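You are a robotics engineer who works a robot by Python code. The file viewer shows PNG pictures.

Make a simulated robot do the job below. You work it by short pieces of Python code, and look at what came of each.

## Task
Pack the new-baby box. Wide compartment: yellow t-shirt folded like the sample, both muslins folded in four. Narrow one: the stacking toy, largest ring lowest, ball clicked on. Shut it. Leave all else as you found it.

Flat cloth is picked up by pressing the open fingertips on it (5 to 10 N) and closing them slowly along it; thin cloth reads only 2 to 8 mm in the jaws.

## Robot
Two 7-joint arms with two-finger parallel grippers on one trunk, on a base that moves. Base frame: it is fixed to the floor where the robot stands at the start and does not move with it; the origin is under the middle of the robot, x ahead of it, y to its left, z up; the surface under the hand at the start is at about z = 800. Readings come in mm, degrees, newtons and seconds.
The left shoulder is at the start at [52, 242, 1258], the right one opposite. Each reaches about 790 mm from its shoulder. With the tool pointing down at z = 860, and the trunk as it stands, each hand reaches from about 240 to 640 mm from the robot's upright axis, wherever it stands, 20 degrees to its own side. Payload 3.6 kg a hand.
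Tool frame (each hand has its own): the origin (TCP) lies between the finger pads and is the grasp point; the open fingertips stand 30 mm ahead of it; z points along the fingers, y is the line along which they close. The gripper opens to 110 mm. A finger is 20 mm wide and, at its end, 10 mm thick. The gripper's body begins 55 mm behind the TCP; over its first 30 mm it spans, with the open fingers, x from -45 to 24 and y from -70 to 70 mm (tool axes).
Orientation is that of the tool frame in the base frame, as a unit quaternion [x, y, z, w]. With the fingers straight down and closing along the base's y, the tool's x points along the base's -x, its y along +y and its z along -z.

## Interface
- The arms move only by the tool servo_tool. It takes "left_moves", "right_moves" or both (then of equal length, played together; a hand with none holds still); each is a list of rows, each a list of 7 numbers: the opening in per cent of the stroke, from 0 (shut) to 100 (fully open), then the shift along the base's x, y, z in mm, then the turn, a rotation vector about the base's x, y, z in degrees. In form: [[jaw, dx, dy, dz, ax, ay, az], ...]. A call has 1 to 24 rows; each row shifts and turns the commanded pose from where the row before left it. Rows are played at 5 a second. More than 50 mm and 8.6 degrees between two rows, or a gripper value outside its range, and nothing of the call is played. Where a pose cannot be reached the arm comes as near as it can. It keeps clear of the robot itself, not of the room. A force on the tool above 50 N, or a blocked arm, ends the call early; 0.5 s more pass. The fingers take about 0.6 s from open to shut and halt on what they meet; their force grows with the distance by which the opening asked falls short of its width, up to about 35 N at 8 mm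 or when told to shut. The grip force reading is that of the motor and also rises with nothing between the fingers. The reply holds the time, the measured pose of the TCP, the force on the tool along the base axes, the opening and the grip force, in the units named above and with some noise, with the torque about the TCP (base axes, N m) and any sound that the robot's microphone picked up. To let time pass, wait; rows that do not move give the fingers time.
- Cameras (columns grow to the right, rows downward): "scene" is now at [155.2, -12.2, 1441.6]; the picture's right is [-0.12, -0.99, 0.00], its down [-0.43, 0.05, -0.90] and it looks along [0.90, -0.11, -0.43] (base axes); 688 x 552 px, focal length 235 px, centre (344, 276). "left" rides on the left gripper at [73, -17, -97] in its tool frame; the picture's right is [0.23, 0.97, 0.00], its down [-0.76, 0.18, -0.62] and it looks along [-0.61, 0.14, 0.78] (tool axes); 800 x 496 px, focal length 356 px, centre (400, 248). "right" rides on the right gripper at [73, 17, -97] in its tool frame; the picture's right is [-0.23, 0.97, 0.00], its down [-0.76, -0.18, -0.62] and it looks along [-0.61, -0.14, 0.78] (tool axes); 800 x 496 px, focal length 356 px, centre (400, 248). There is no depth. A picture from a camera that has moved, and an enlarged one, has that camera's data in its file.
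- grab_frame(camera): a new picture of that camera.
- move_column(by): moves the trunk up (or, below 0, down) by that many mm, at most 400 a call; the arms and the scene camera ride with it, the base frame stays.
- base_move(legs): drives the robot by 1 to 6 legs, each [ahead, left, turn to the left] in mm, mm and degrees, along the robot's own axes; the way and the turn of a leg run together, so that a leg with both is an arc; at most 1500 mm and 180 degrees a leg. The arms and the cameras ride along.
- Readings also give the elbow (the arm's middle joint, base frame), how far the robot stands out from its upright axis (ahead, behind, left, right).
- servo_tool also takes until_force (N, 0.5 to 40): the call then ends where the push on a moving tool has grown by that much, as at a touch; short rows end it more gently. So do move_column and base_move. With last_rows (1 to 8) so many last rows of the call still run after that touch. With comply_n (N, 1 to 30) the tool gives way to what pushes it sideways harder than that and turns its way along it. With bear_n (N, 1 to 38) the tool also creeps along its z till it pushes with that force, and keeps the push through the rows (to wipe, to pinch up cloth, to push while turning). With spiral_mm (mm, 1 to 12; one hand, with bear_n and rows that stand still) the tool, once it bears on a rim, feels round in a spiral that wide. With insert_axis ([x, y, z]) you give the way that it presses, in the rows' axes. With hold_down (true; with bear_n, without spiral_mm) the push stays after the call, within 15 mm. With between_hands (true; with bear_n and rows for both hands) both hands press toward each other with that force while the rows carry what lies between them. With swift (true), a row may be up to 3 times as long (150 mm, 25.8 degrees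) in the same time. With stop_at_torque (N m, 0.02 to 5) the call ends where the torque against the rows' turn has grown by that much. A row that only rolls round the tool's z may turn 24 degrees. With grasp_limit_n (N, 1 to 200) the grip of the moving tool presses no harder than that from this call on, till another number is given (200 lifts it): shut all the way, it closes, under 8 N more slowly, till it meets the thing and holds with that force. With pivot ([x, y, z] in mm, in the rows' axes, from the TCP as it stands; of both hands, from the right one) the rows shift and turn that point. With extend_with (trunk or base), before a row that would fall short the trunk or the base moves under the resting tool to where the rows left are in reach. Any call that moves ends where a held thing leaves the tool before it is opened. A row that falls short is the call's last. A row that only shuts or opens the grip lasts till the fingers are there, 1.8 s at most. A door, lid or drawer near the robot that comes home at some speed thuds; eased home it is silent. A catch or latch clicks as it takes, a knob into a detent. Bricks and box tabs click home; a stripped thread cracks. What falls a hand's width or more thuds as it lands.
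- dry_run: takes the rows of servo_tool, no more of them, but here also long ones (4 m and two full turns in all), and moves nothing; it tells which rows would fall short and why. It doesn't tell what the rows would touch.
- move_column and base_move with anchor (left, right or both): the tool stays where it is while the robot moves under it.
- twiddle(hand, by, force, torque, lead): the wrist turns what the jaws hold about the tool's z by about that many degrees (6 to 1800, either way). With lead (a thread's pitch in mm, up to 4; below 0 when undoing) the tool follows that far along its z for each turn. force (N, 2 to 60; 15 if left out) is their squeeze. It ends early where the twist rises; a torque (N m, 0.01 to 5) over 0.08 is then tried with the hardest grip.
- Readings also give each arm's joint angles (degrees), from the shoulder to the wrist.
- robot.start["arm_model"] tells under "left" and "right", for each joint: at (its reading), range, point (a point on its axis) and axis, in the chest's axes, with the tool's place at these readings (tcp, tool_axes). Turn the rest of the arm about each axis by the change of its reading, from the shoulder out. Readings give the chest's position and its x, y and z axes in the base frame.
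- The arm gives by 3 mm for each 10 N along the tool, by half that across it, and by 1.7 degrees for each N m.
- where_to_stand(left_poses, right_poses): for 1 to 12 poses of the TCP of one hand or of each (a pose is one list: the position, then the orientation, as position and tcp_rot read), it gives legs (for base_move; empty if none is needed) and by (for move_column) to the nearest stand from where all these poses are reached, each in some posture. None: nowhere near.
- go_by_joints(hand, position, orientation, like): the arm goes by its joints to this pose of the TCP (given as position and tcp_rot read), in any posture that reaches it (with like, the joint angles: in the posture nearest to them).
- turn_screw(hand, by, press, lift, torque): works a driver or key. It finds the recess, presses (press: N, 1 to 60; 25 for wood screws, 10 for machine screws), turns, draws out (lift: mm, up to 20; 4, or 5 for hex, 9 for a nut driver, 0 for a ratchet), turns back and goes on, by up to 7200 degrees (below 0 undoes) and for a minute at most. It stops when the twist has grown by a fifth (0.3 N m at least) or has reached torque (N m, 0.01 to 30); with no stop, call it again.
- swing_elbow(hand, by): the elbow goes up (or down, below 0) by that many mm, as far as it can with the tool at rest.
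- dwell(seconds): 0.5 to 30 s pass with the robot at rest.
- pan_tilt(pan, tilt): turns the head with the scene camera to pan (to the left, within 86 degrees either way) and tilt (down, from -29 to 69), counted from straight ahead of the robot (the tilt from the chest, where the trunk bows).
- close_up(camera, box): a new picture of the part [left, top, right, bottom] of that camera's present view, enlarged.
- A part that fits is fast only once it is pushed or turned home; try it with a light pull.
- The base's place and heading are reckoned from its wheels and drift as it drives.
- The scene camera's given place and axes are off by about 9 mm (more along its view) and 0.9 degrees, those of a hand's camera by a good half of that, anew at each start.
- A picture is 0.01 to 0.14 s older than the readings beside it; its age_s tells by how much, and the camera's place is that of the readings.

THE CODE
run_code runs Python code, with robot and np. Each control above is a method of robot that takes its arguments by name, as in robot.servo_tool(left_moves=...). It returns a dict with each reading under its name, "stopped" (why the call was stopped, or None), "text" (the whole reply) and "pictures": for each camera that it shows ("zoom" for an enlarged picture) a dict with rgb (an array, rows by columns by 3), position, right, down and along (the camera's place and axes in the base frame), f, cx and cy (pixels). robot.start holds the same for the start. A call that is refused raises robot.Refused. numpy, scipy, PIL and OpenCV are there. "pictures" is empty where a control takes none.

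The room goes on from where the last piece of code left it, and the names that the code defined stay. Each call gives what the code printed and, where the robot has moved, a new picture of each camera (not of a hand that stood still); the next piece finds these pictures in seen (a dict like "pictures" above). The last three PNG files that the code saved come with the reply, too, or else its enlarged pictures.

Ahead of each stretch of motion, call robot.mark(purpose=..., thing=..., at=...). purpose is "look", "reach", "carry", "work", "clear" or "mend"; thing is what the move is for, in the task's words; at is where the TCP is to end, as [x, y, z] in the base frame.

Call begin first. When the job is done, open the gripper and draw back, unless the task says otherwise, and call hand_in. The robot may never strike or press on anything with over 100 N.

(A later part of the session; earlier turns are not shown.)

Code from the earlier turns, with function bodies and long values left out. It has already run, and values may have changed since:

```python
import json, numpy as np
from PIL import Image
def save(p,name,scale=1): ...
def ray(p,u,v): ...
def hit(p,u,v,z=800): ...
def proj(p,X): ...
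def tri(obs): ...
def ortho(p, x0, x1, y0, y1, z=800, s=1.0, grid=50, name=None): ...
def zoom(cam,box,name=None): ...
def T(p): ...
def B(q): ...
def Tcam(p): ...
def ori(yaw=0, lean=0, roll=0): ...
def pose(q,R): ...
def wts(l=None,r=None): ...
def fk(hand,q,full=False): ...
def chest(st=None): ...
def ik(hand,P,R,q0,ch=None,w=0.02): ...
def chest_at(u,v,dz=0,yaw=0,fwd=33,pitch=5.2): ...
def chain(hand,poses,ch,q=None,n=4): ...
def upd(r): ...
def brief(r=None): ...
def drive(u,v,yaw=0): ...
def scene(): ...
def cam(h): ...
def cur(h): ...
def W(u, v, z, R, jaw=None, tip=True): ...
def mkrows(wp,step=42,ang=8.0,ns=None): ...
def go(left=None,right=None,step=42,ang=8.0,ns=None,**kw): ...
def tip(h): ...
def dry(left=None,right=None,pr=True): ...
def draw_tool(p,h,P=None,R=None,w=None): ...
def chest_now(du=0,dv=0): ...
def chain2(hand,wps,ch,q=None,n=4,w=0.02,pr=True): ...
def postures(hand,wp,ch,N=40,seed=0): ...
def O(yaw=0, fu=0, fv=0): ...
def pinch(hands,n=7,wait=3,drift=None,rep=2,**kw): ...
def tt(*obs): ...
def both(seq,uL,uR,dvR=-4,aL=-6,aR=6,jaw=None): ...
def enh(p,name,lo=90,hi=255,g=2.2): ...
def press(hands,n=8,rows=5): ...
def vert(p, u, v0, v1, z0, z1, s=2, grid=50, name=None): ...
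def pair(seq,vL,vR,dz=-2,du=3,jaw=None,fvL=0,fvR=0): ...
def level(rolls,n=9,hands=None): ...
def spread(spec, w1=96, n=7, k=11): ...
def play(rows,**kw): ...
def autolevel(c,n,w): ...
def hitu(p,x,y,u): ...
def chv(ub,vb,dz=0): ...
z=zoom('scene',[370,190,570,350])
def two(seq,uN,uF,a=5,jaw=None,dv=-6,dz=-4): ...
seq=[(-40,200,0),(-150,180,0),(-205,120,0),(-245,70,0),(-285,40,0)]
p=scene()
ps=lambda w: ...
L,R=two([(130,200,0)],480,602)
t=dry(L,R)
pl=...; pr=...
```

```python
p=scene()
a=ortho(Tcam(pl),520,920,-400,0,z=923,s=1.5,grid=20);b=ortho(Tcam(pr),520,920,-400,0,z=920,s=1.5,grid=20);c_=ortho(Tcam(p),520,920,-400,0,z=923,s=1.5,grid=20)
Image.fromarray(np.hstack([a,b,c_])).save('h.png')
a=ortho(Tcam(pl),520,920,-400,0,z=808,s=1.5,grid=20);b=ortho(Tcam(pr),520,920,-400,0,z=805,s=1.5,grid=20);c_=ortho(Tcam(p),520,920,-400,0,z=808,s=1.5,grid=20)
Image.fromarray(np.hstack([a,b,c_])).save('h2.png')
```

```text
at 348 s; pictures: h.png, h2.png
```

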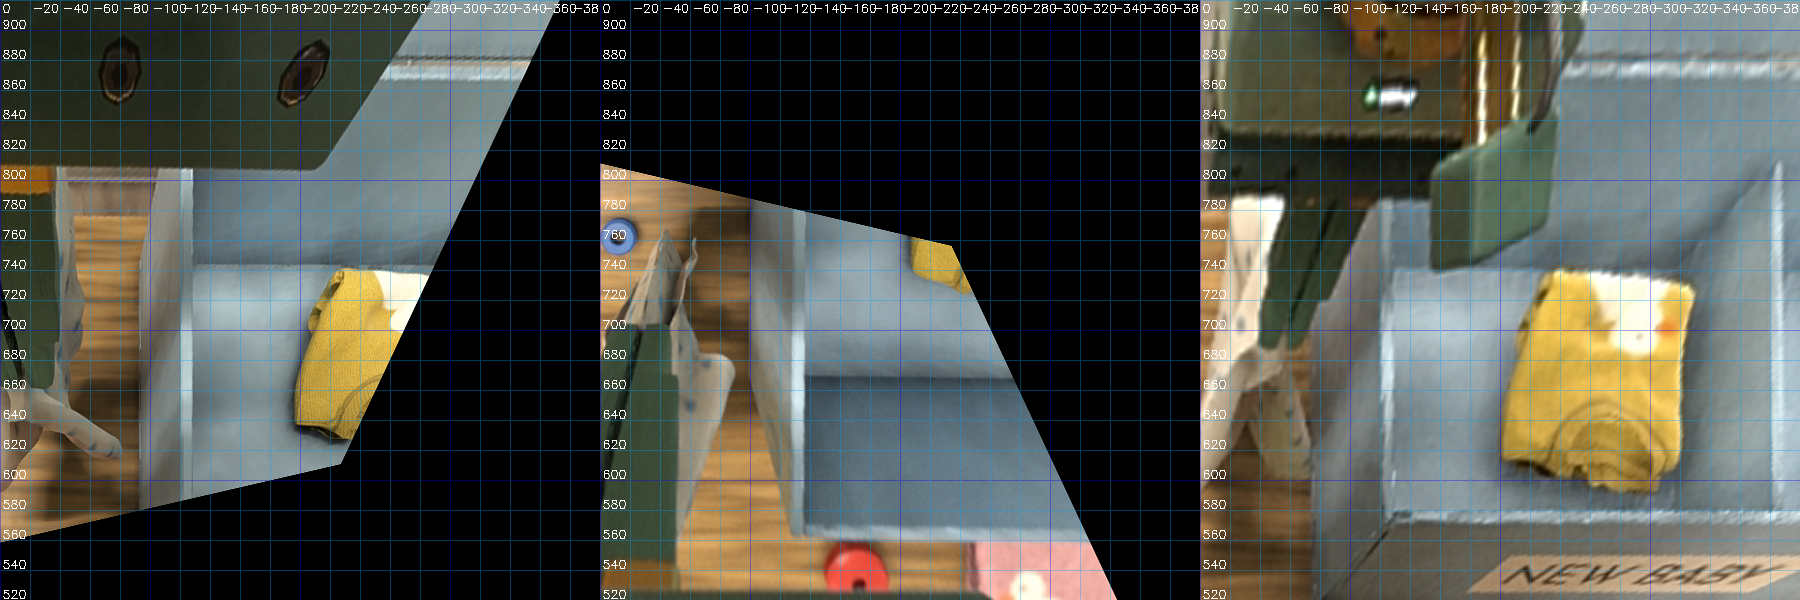

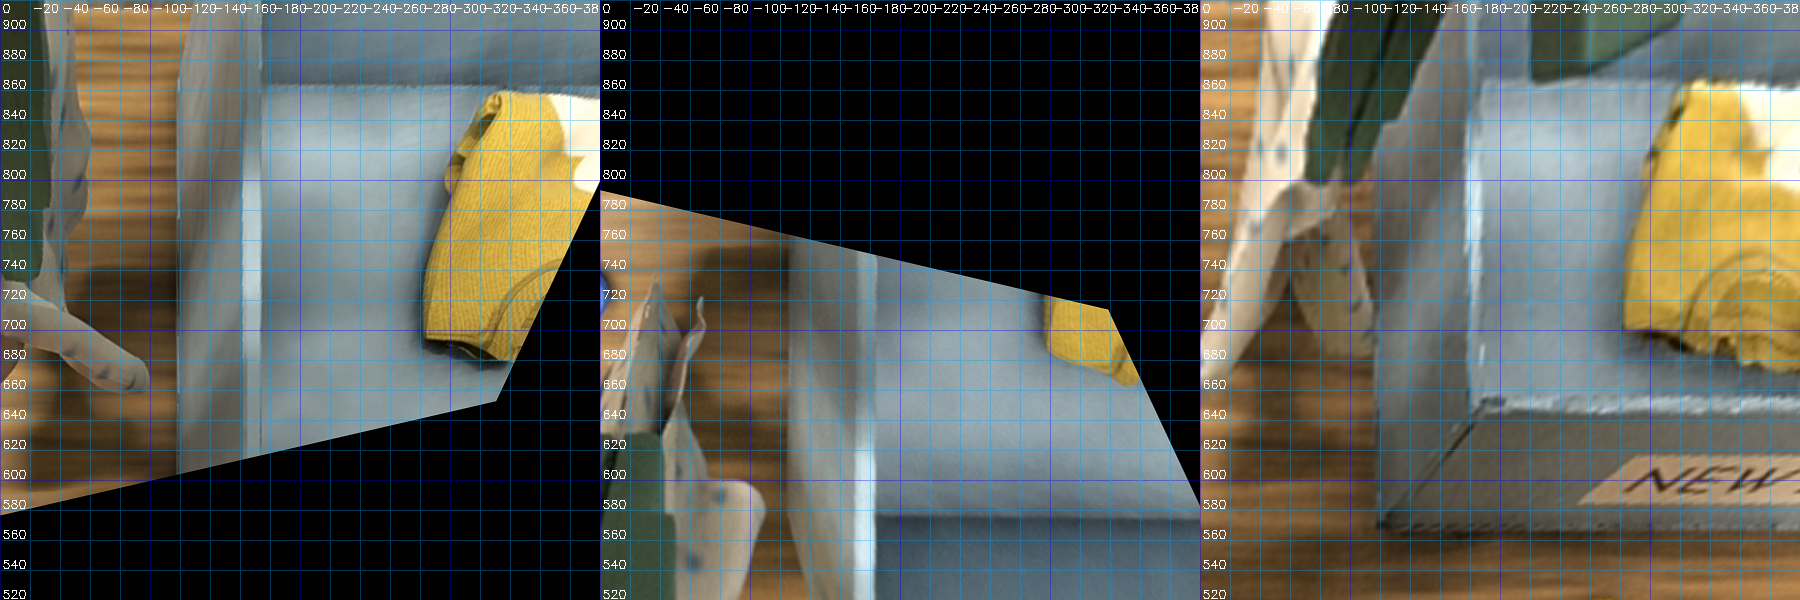

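```python
L,R=two([(-45,165,0)],622,744)
r=go(L,R,step=25)
r=upd(robot.base_move(legs=[[0,-175,0]]));print(r['text'][-300:] if r['stopped'] else '')
brief();print(tip('left'),tip('right'))
```

```text
left T [ 618.7 -226.9  994.7] z [ 0.09 -0.   -1.  ] x [-1.    0.   -0.09] w 2.0 gf 31.7 F [0.2, -0.1, -0.8] q [ 121   -5 -109   85  -96   85 -120]
right T [ 745.7 -232.6  990.3] z [-0.09  0.   -1.  ] x [ 1.    0.   -0.09] w 1.6 gf 34.7 F [-0.1, -0.9, -0.4] q [ 109   14 -102   66 -108  107   15]
t 351.0 stopped: None base [ 164.8 -139.8] 12.6 chest [ 230.4 -136.3 1161.8] pitch 9.9
[ 621.3 -226.9  164.8] [ 743.  -232.6  160.4]
at 351 s; pictures: scene, right, left
```

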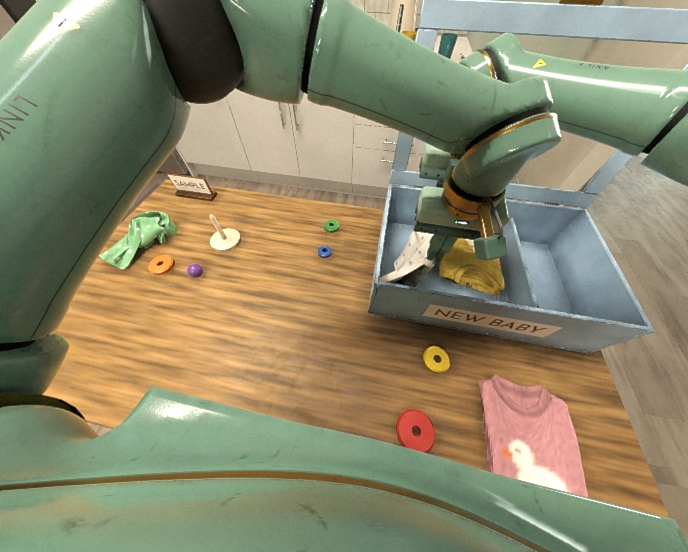

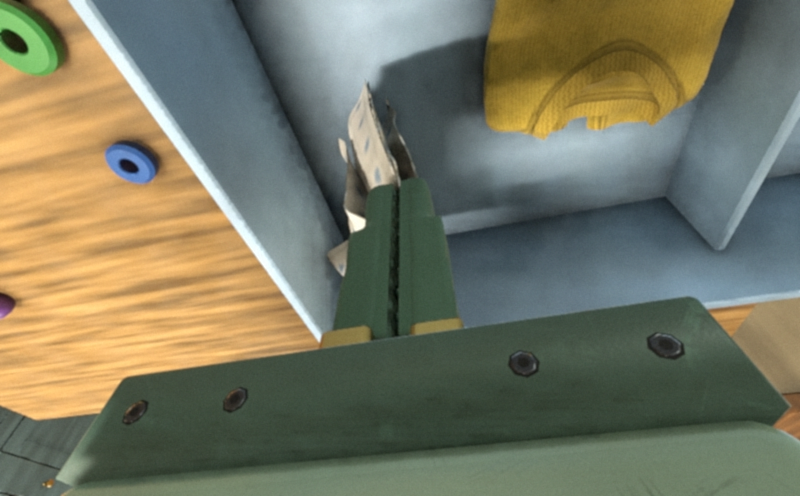

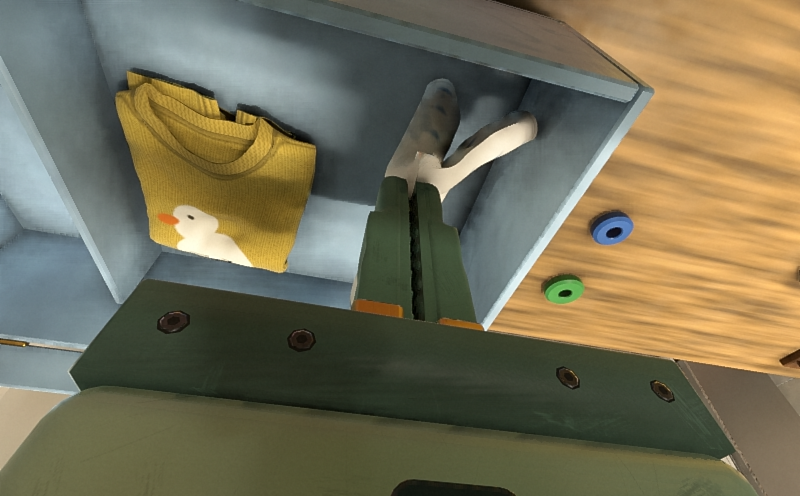

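```python
pl=cam('left');pr=cam('right');p=scene()
for xy in[(367,83),(386,103),(339,139),(328,255)]: print(xy,[T(hit(pr,*xy,800+zz)).round() for zz in(20,40,60)])
for xy in[(440,80),(533,118)]: print(xy,[T(hit(pl,*xy,800+zz)).round() for zz in(20,40,60)])
a=ortho(Tcam(pl),520,920,-480,-80,z=923,s=1.5,grid=20);b=ortho(Tcam(pr),520,920,-480,-80,z=920,s=1.5,grid=20)
Image.fromarray(np.hstack([a,b])).save('h.png')
a=ortho(Tcam(pl),520,920,-480,-80,z=808,s=1.5,grid=20);b=ortho(Tcam(pr),520,920,-480,-80,z=805,s=1.5,grid=20)
Image.fromarray(np.hstack([a,b])).save('h2.png')
zoom('scene',[360,210,480,306],'z.png')
```

```text
(367, 83) [array([ 745., -211.,  820.]), array([ 752., -214.,  840.]), array([ 758., -217.,  860.])]
(386, 103) [array([ 729., -221.,  820.]), array([ 736., -223.,  840.]), array([ 744., -225.,  860.])]
(339, 139) [array([ 710., -178.,  820.]), array([ 719., -184.,  840.]), array([ 728., -189.,  860.])]
(328, 255) [array([ 593., -124.,  820.]), array([ 611., -134.,  840.]), array([ 629., -143.,  860.])]
(440, 80) [array([ 618., -201.,  820.]), array([ 612., -204.,  840.]), array([ 606., -207.,  860.])]
(533, 118) [array([ 628., -125.,  820.]), array([ 621., -134.,  840.]), array([ 614., -142.,  860.])]
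at 355 s; pictures: h.png, h2.png, z.png
```

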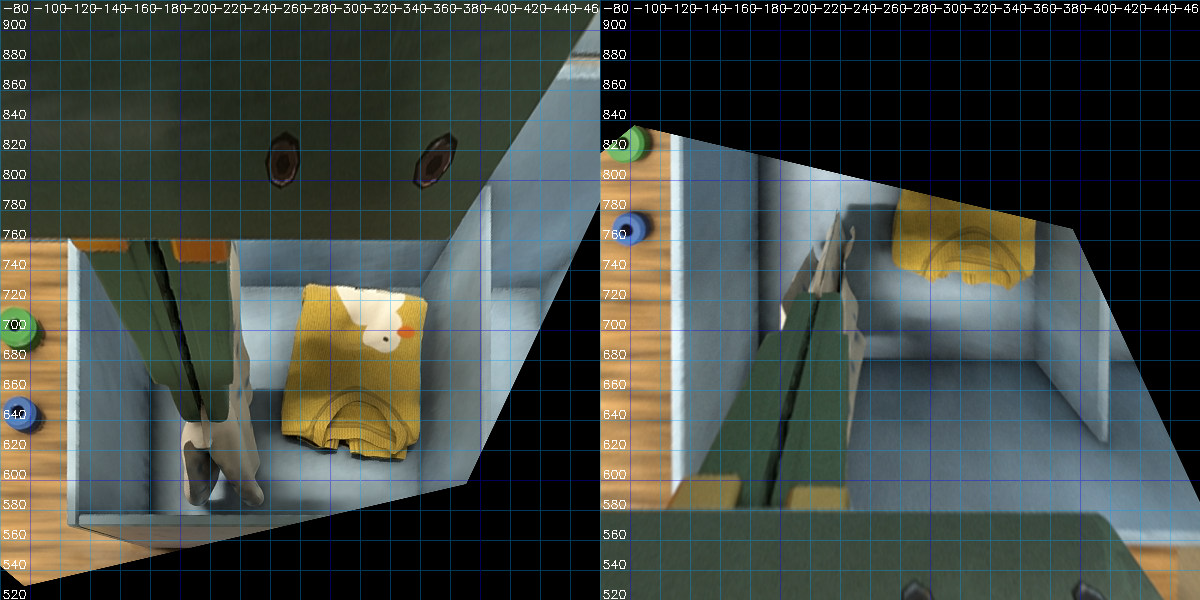

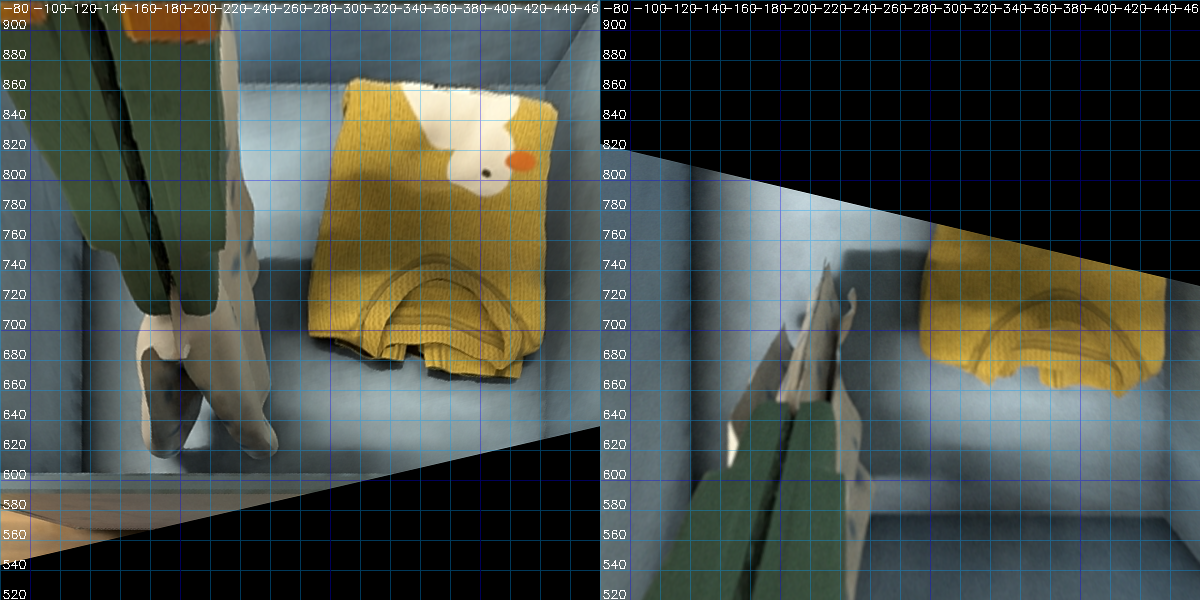

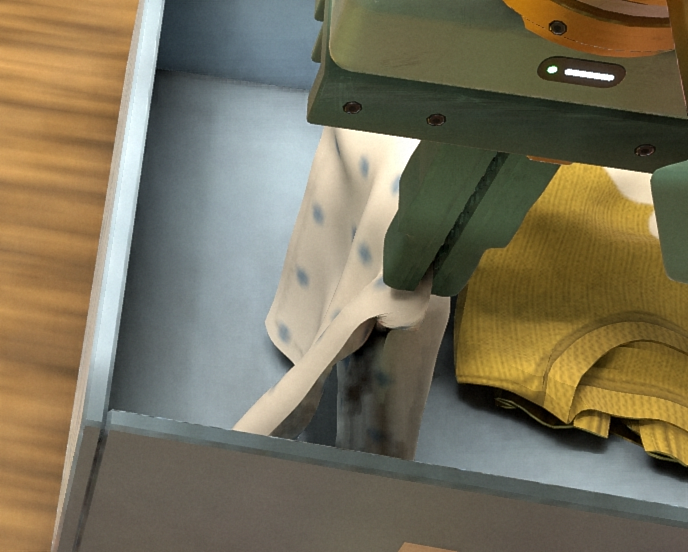

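```python
seq=[(-152,156,4),(-165,141,6),(-197,129,8),(-226,100,10),(-256,64,12),(-279,37,12)]
L,R=two(seq,620,742,dv=-6,dz=-4)
t=dry(L,R)
if 'every row' in t:
    r=go(L[:3],R[:3],step=[18,10,12])
    brief()
    zoom('scene',[360,210,480,306],'z.png')
```

```text
every row is in reach
left T [ 616.8 -200.5  959. ] z [ 0.09  0.14 -0.99] x [-1.   -0.   -0.09] w 2.0 gf 31.1 F [-0.4, 0.0, -1.0] q [ 120   -7 -114   85  -98   88 -120]
right T [ 744.5 -206.5  954.9] z [-0.08  0.14 -0.99] x [ 1.    0.   -0.08] w 1.6 gf 35.5 F [-0.1, -0.8, -0.2] q [ 102   15  -97   67 -106   98   20]
t 358.6 stopped: None base [ 164.8 -139.8] 12.6 chest [ 230.4 -135.6 1161.8] pitch 9.9
at 359 s; pictures: scene, right, left, z.png
```

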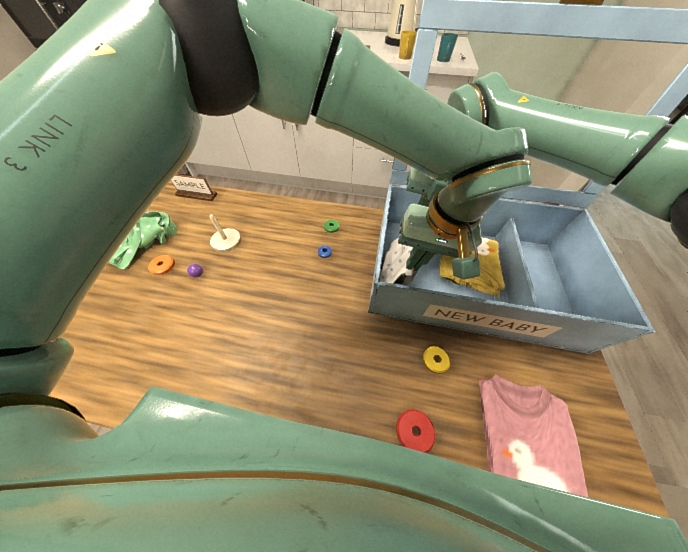

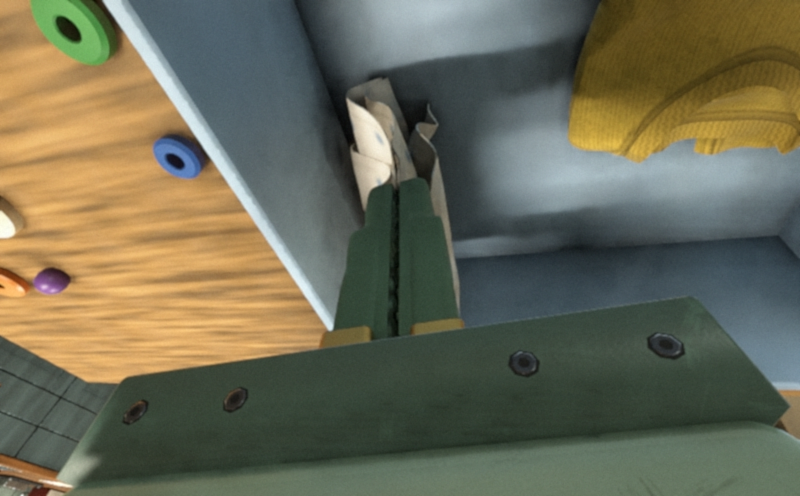

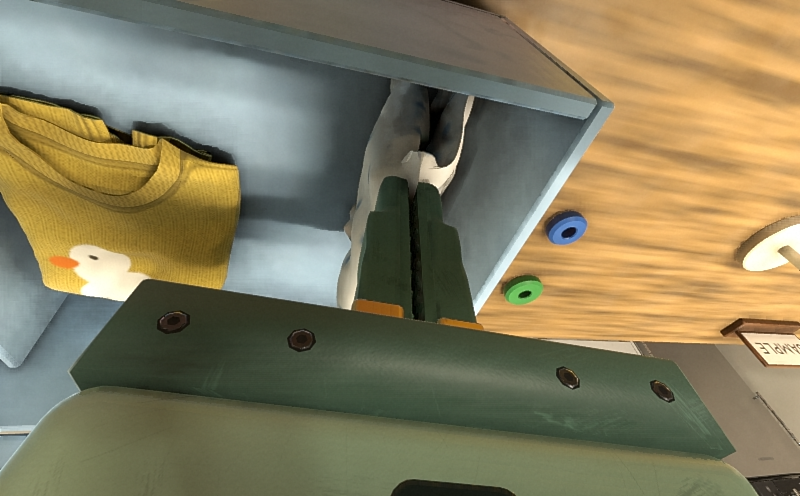

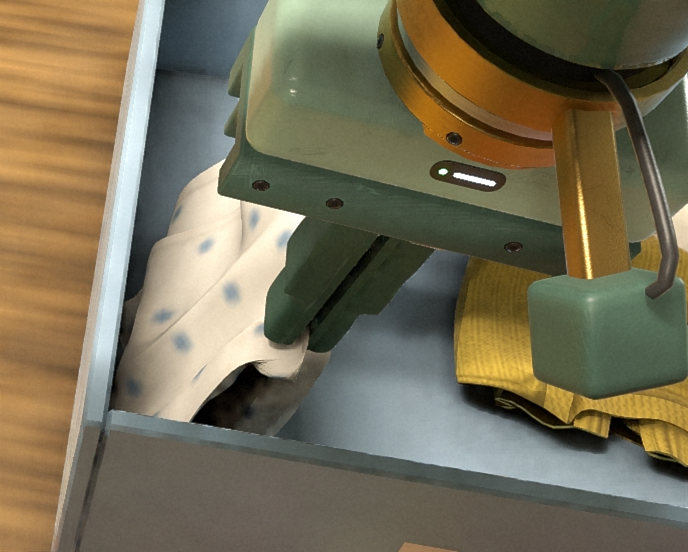

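```python
zr=zoom('right',[310,50,490,230],'zr.png');zl=zoom('left',[320,60,500,240],'zl.png')
pr=cam('right')
for xy in[(380,78),(346,97),(428,103),(416,125),(437,125),(351,147)]: print(xy,[T(hit(pr,*xy,800+zz)).round() for zz in(3,25,50)])
```

```text
(380, 78) [array([ 751., -177.,  803.]), array([ 758., -182.,  825.]), array([ 766., -188.,  850.])]
(346, 97) [array([ 744., -150.,  803.]), array([ 751., -158.,  825.]), array([ 760., -167.,  850.])]
(428, 103) [array([ 729., -204.,  803.]), array([ 738., -207.,  825.]), array([ 748., -211.,  850.])]
(416, 125) [array([ 715., -193.,  803.]), array([ 725., -197.,  825.]), array([ 737., -202.,  850.])]
(437, 125) [array([ 712., -208.,  803.]), array([ 723., -210.,  825.]), array([ 734., -213.,  850.])]
(351, 147) [array([ 707., -141.,  803.]), array([ 718., -150.,  825.]), array([ 730., -160.,  850.])]
at 359 s; pictures: zr.png, zl.png
```

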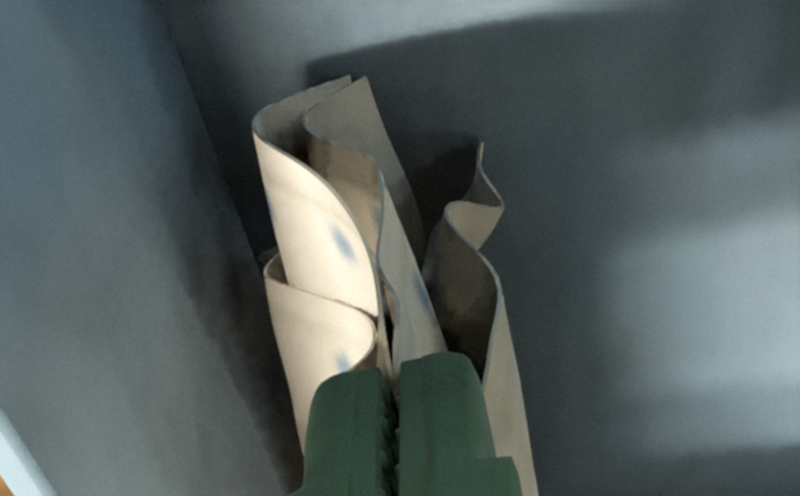

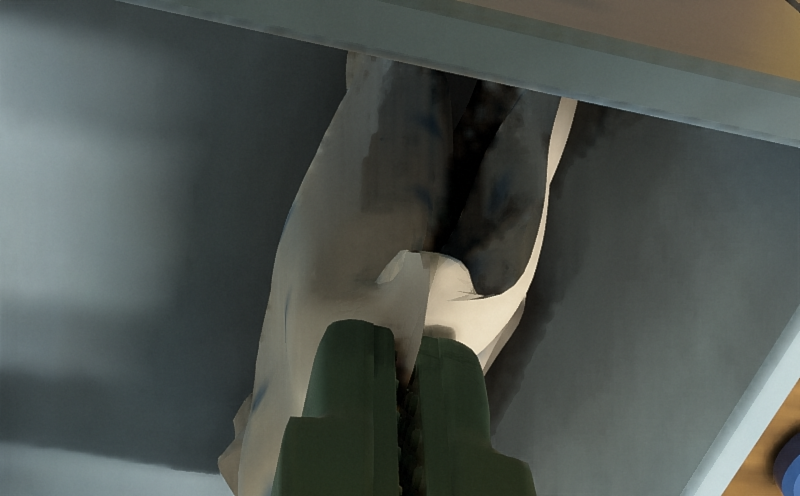

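```python
seq=[(-175,176,6),(-146,182,4),(-150,168,5),(-172,157,6),(-205,143,8)]
L,R=two(seq,620,742,dv=-6,dz=-4)
t=dry(L,R)
if 'every row' in t:
    robot.mark(purpose='mend',thing='white muslin: hems to trail flat',at=[float(x) for x in L[-1][0]])
    r=go(L,R,step=[18,14,7,9,11])
    brief()
    zr=zoom('right',[310,50,490,230],'zr.png');zl=zoom('left',[320,60,500,240],'zl.png');zoom('scene',[360,210,480,306],'z.png')
```

```text
every row is in reach
left T [ 617.5 -209.4  971.8] z [ 0.09  0.13 -0.99] x [-1.   -0.   -0.09] w 2.0 gf 31.6 F [-0.4, 0.3, -1.0] q [ 121   -8 -114   83  -97   90 -121]
right T [ 744.6 -214.9  968.5] z [-0.09  0.14 -0.99] x [ 1.   -0.   -0.09] w 1.6 gf 35.4 F [0.0, -0.3, -0.2] q [ 104   17  -98   67 -105  100   19]
t 362.5 stopped: None base [ 164.8 -139.8] 12.6 chest [ 230.4 -135.9 1161.8] pitch 9.9
at 363 s; pictures: scene, right, left, zr.png, zl.png, z.png
```

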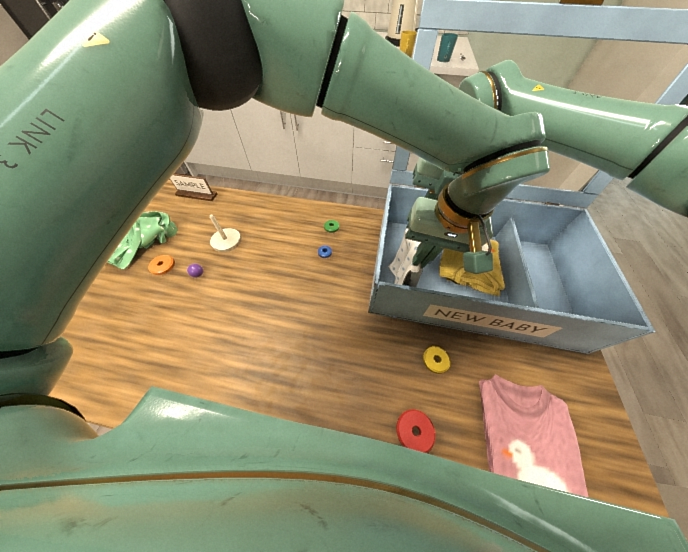

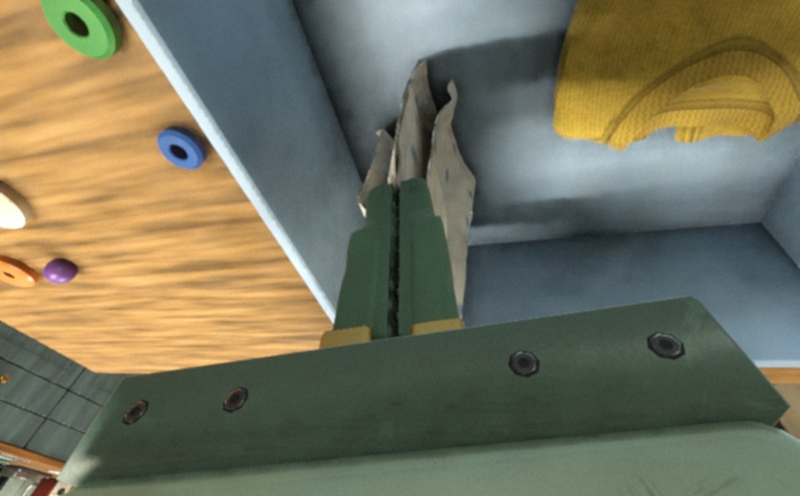

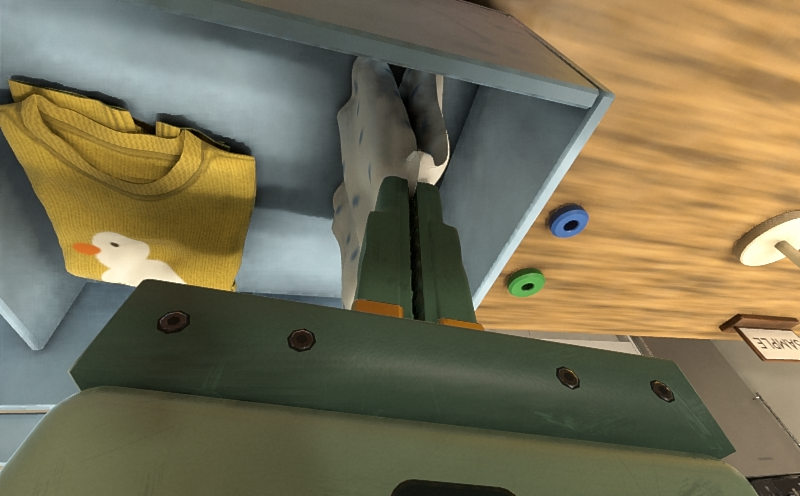

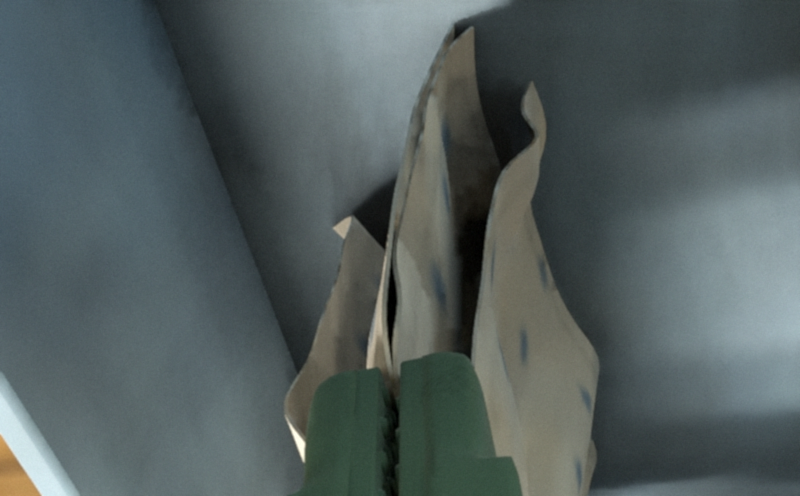

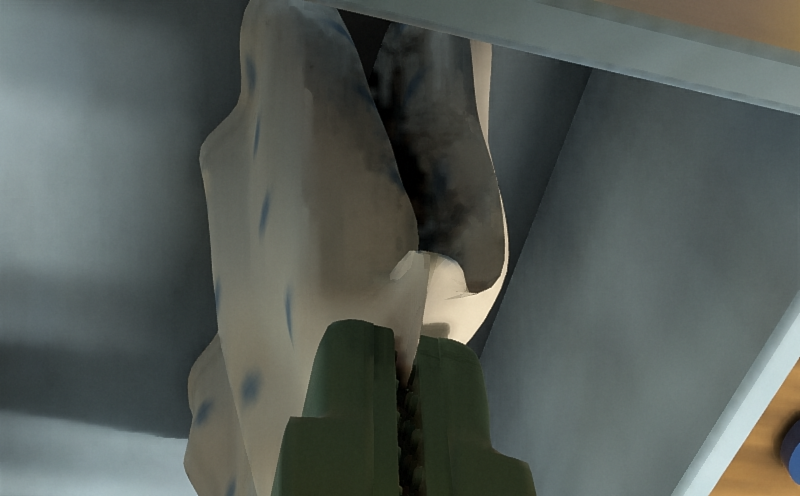

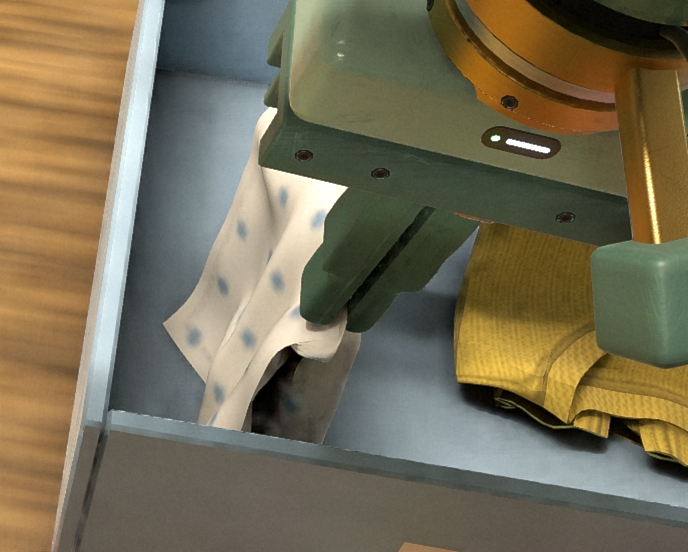

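```python
seq=[(-175,245,10),(-125,288,12),(-60,275,14),(-66,212,14),(-112,156,12),(-165,134,12),(-198,94,12),(-226,62,12),(-254,46,12),(-279,37,12)]
L,R=two(seq,624,746,dv=-6,dz=-4)
t=dry(L,R)
if 'every row' in t:
    robot.mark(purpose='mend',thing='white muslin: hems to trail flat',at=[float(x) for x in L[-1][0]])
    r=go(L[:7],R[:7],step=[30,28,26,26,24,20,16])
    brief()
    zoom('scene',[340,200,480,312],'z.png')
```

```text
left hand would fall short: row 10 (row 10: joint 2 at its end; short by 6.0 mm and 0.0 degrees; the last pose is in reach with the trunk moved by -50.0 mm)
at 363 s; pictures: scene
```

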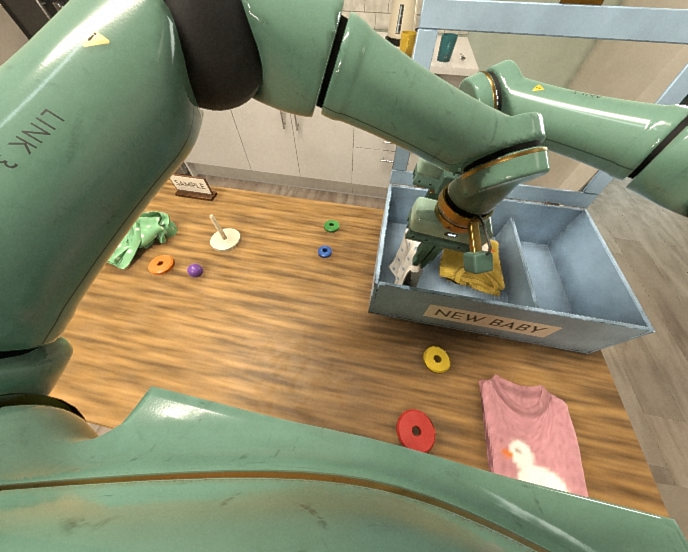

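```python
brief()
seq=[(-175,245,10),(-125,288,12),(-60,275,14),(-66,212,14),(-112,156,12),(-165,134,12),(-198,94,11),(-226,62,10),(-254,46,8),(-279,37,6)]
L,R=two(seq,624,746,dv=-6,dz=-4)
t=dry(L,R)
if 'every row' in t:
    robot.mark(purpose='mend',thing='white muslin: hems to trail flat',at=[float(x) for x in L[-1][0]])
    r=go(L[:7],R[:7],step=[30,28,26,26,24,20,16])
    brief()
    zoom('scene',[340,200,480,312],'z.png')
```

```text
left T [ 617.5 -209.4  971.8] z [ 0.09  0.13 -0.99] x [-1.   -0.   -0.09] w 2.0 gf 31.6 F [-0.4, 0.3, -1.0] q [ 121   -8 -114   83  -97   90 -121]
right T [ 744.6 -214.9  968.5] z [-0.09  0.14 -0.99] x [ 1.   -0.   -0.09] w 1.6 gf 35.4 F [0.0, -0.3, -0.2] q [ 104   17  -98   67 -105  100   19]
t 362.5 stopped: None base [ 164.8 -139.8] 12.6 chest [ 230.4 -135.9 1161.8] pitch 9.9
every row is in reach
left T [ 621.3 -204.1  924.4] z [ 0.08  0.2  -0.98] x [-1.    0.01 -0.08] w 2.0 gf 32.1 F [0.1, -0.1, -0.3] q [ 115  -11 -117   80 -100   90 -121]
right T [ 748.4 -210.4  919.2] z [-0.08  0.19 -0.98] x [ 1.   -0.   -0.08] w 1.6 gf 34.9 F [-0.7, -0.6, 0.0] q [  98   17  -96   66 -106   93   20]
t 368.1 stopped: None base [ 164.8 -139.8] 12.6 chest [ 230.1 -136.1 1162.2] pitch 9.8
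at 368 s; pictures: scene, right, left, z.png
```

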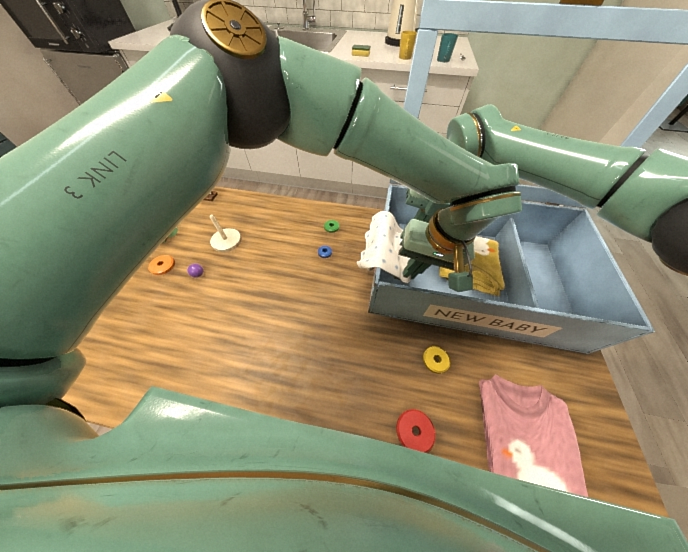

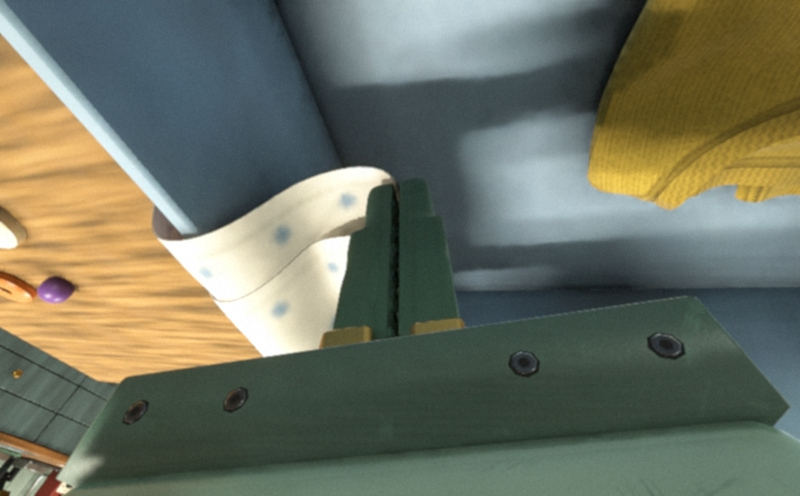

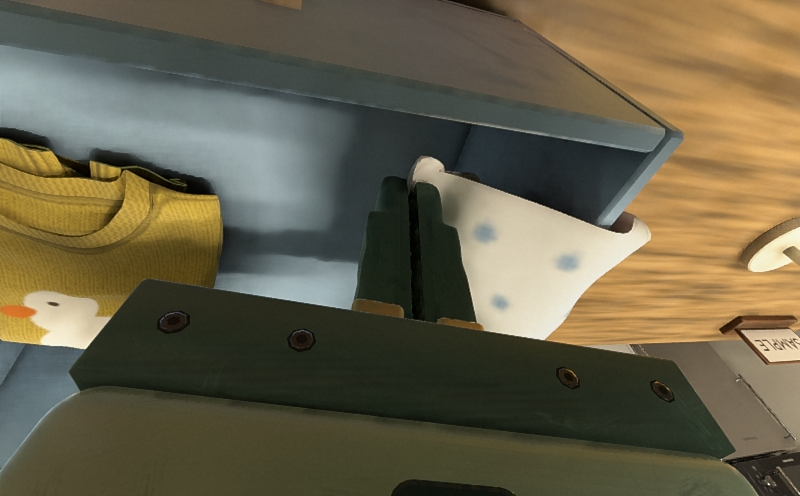

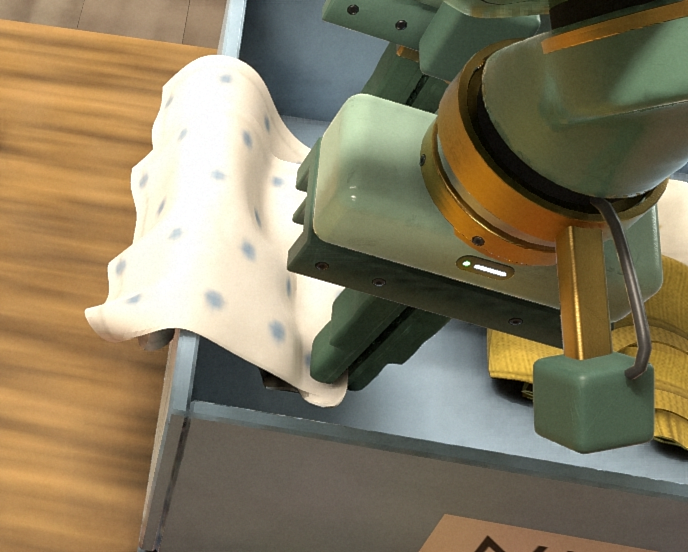

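```python
seq=[(-212,62,10),(-230,44,9),(-255,38,8),(-277,36,6)]
L,R=two(seq,624,746,dv=-6,dz=-4)
t=dry(L,R)
if 'every row' in t:
    robot.mark(purpose='carry',thing='white muslin folded in four',at=[float(x) for x in L[-1][0]])
    r=go(L,R,step=[12,9,9,9])
    brief()
    zoom('scene',[350,200,490,312],'z.png')
```

```text
every row is in reach
left T [ 621.5 -279.1  865.2] z [ 0.09  0.1  -0.99] x [-1.    0.   -0.09] w 2.0 gf 31.8 F [0.2, 0.1, -1.1] q [ 102  -22 -116   62 -106   86 -123]
right T [ 749.2 -285.2  862. ] z [-0.09  0.11 -0.99] x [ 1.    0.   -0.09] w 1.6 gf 34.9 F [-0.3, -0.6, -0.5] q [  94   23 -101   66 -108   90   15]
t 371.7 stopped: None base [ 164.8 -139.8] 12.6 chest [ 230.6 -136.1 1161.5] pitch 9.9
at 372 s; pictures: scene, right, left, z.png
```

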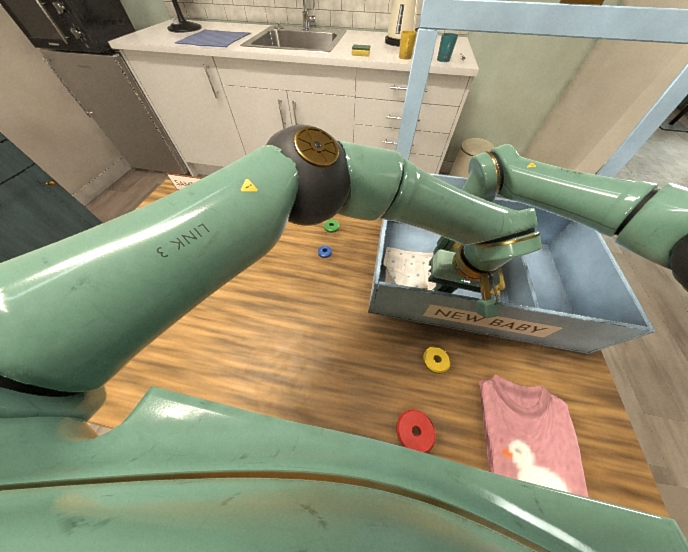

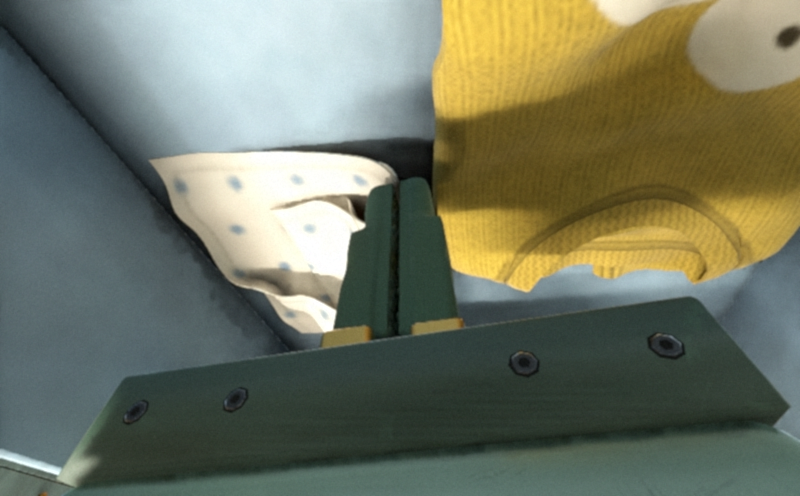

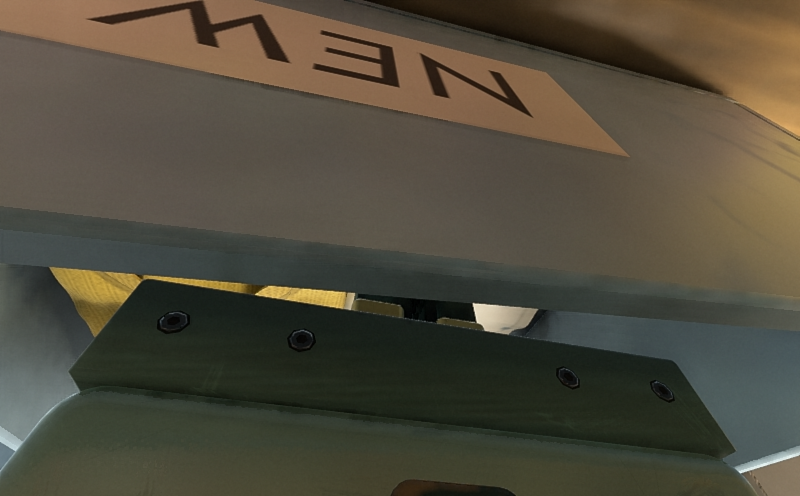

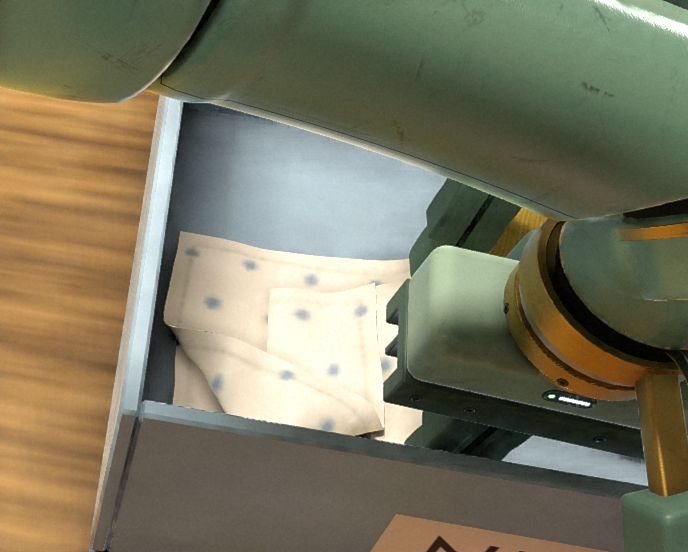

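```python
seq=[(-245,66,6),(-205,102,3),(-176,128,0)]
L,R=two(seq,624,746,dv=-6,dz=-4)
t=dry(L,R)
if 'every row' in t:
    robot.mark(purpose='mend',thing='white muslin: let the flopped flap fall open',at=[float(x) for x in L[-1][0]])
    r=go(L,R,step=18)
    brief()
    zoom('scene',[350,200,490,312],'z.png');zoom('right',[270,40,490,260],'zr.png');zoom('left',[340,50,560,270],'zl.png')
```

```text
every row is in reach
left T [ 621.  -176.2  958.4] z [ 0.09  0.   -1.  ] x [-1.   -0.01 -0.09] w 2.0 gf 31.9 F [0.0, -0.1, -0.8] q [ 115    4 -109   94 -105   85 -116]
right T [ 747.9 -182.4  954.3] z [-0.08 -0.   -1.  ] x [ 1.   -0.   -0.08] w 1.6 gf 34.7 F [0.0, -0.5, -0.1] q [ 105    6 -103   58 -108  103   18]
t 374.5 stopped: None base [ 164.8 -139.8] 12.6 chest [ 230.4 -136.  1161.5] pitch 9.9
at 375 s; pictures: scene, right, left, z.png, zr.png, zl.png
```

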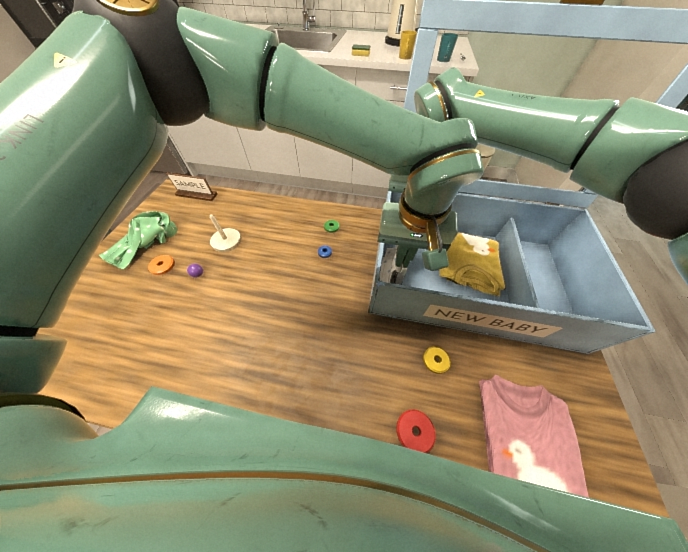

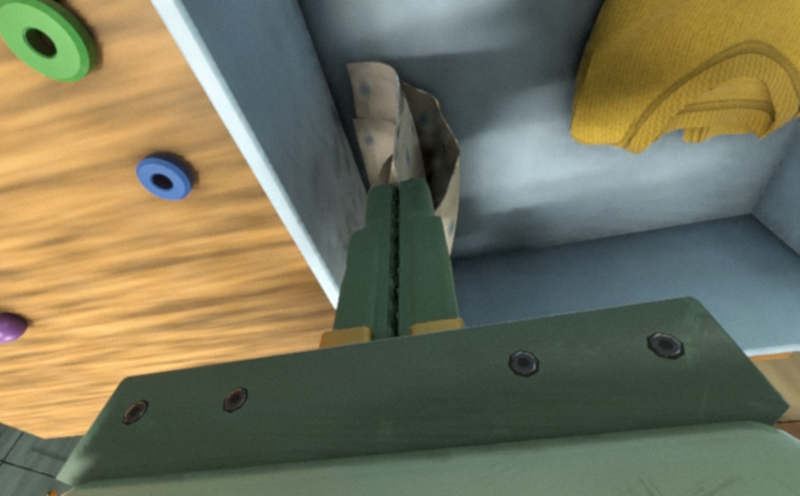

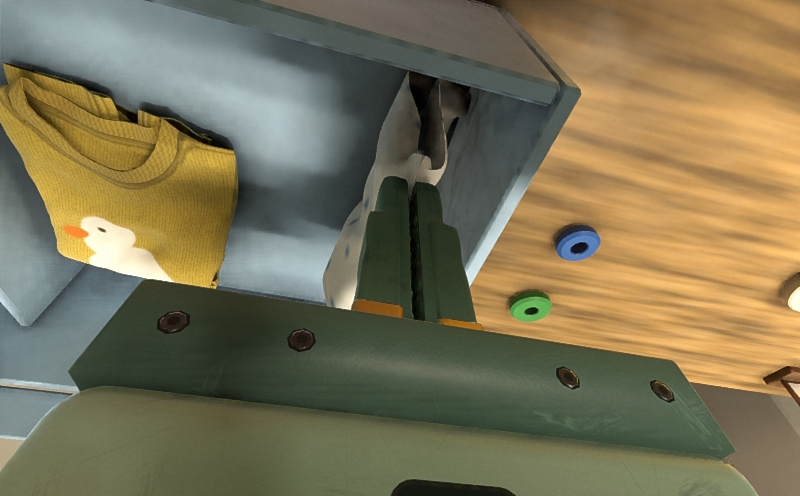

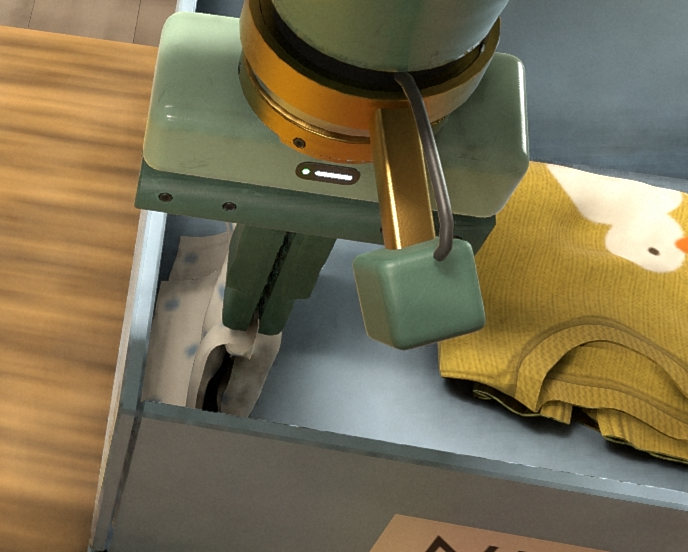

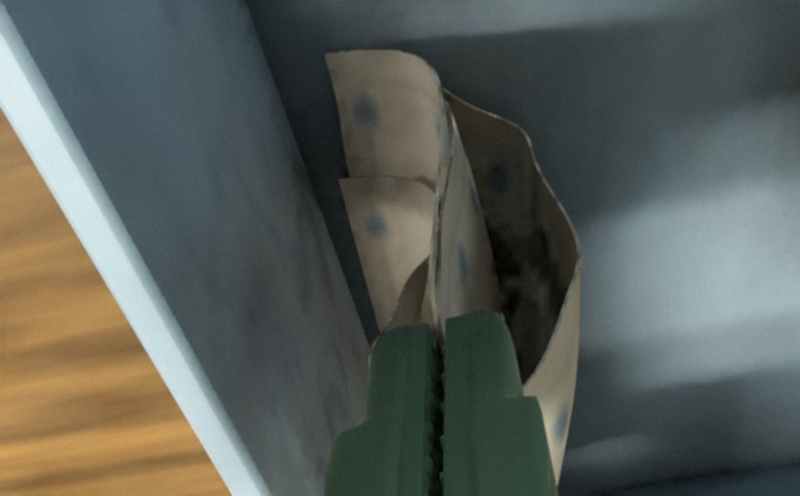

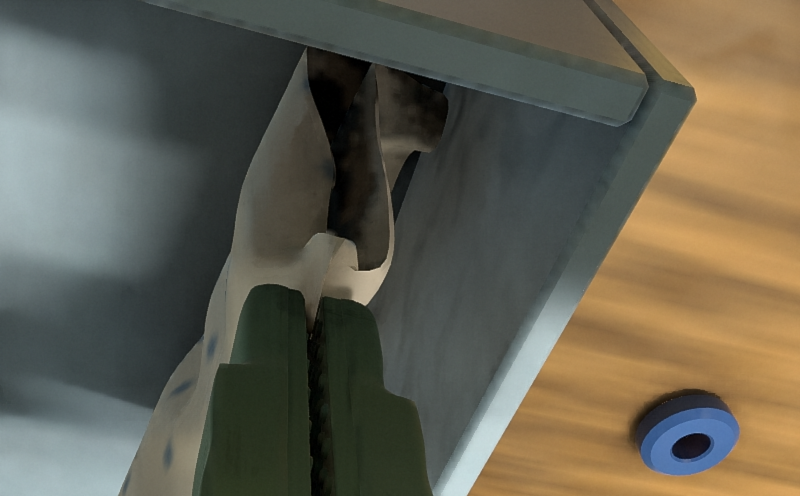

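```python
seq=[(-205,112,3),(-240,78,6),(-262,52,7),(-279,34,6)]
L,R=two(seq,624,746,dv=-6,dz=-4)
t=dry(L,R)
if 'every row' in t:
    robot.mark(purpose='carry',thing='white muslin folded in four',at=[float(x) for x in L[-1][0]])
    r=go(L,R,step=14)
    brief()
    zoom('scene',[350,200,490,312],'z.png')
```

```text
every row is in reach
left T [ 620.9 -281.6  863.2] z [ 0.09  0.1  -0.99] x [-1.    0.   -0.09] w 2.0 gf 31.8 F [-0.4, -0.6, -0.9] q [ 102  -23 -117   60 -105   86 -123]
right T [ 749.4 -287.7  859.3] z [-0.09  0.1  -0.99] x [ 1.    0.   -0.09] w 1.6 gf 35.4 F [-0.5, -0.4, -0.3] q [  94   23 -101   66 -108   90   15]
t 377.7 stopped: None base [ 164.8 -139.8] 12.6 chest [ 230.4 -135.8 1161.5] pitch 9.9
at 378 s; pictures: scene, right, left, z.png
```

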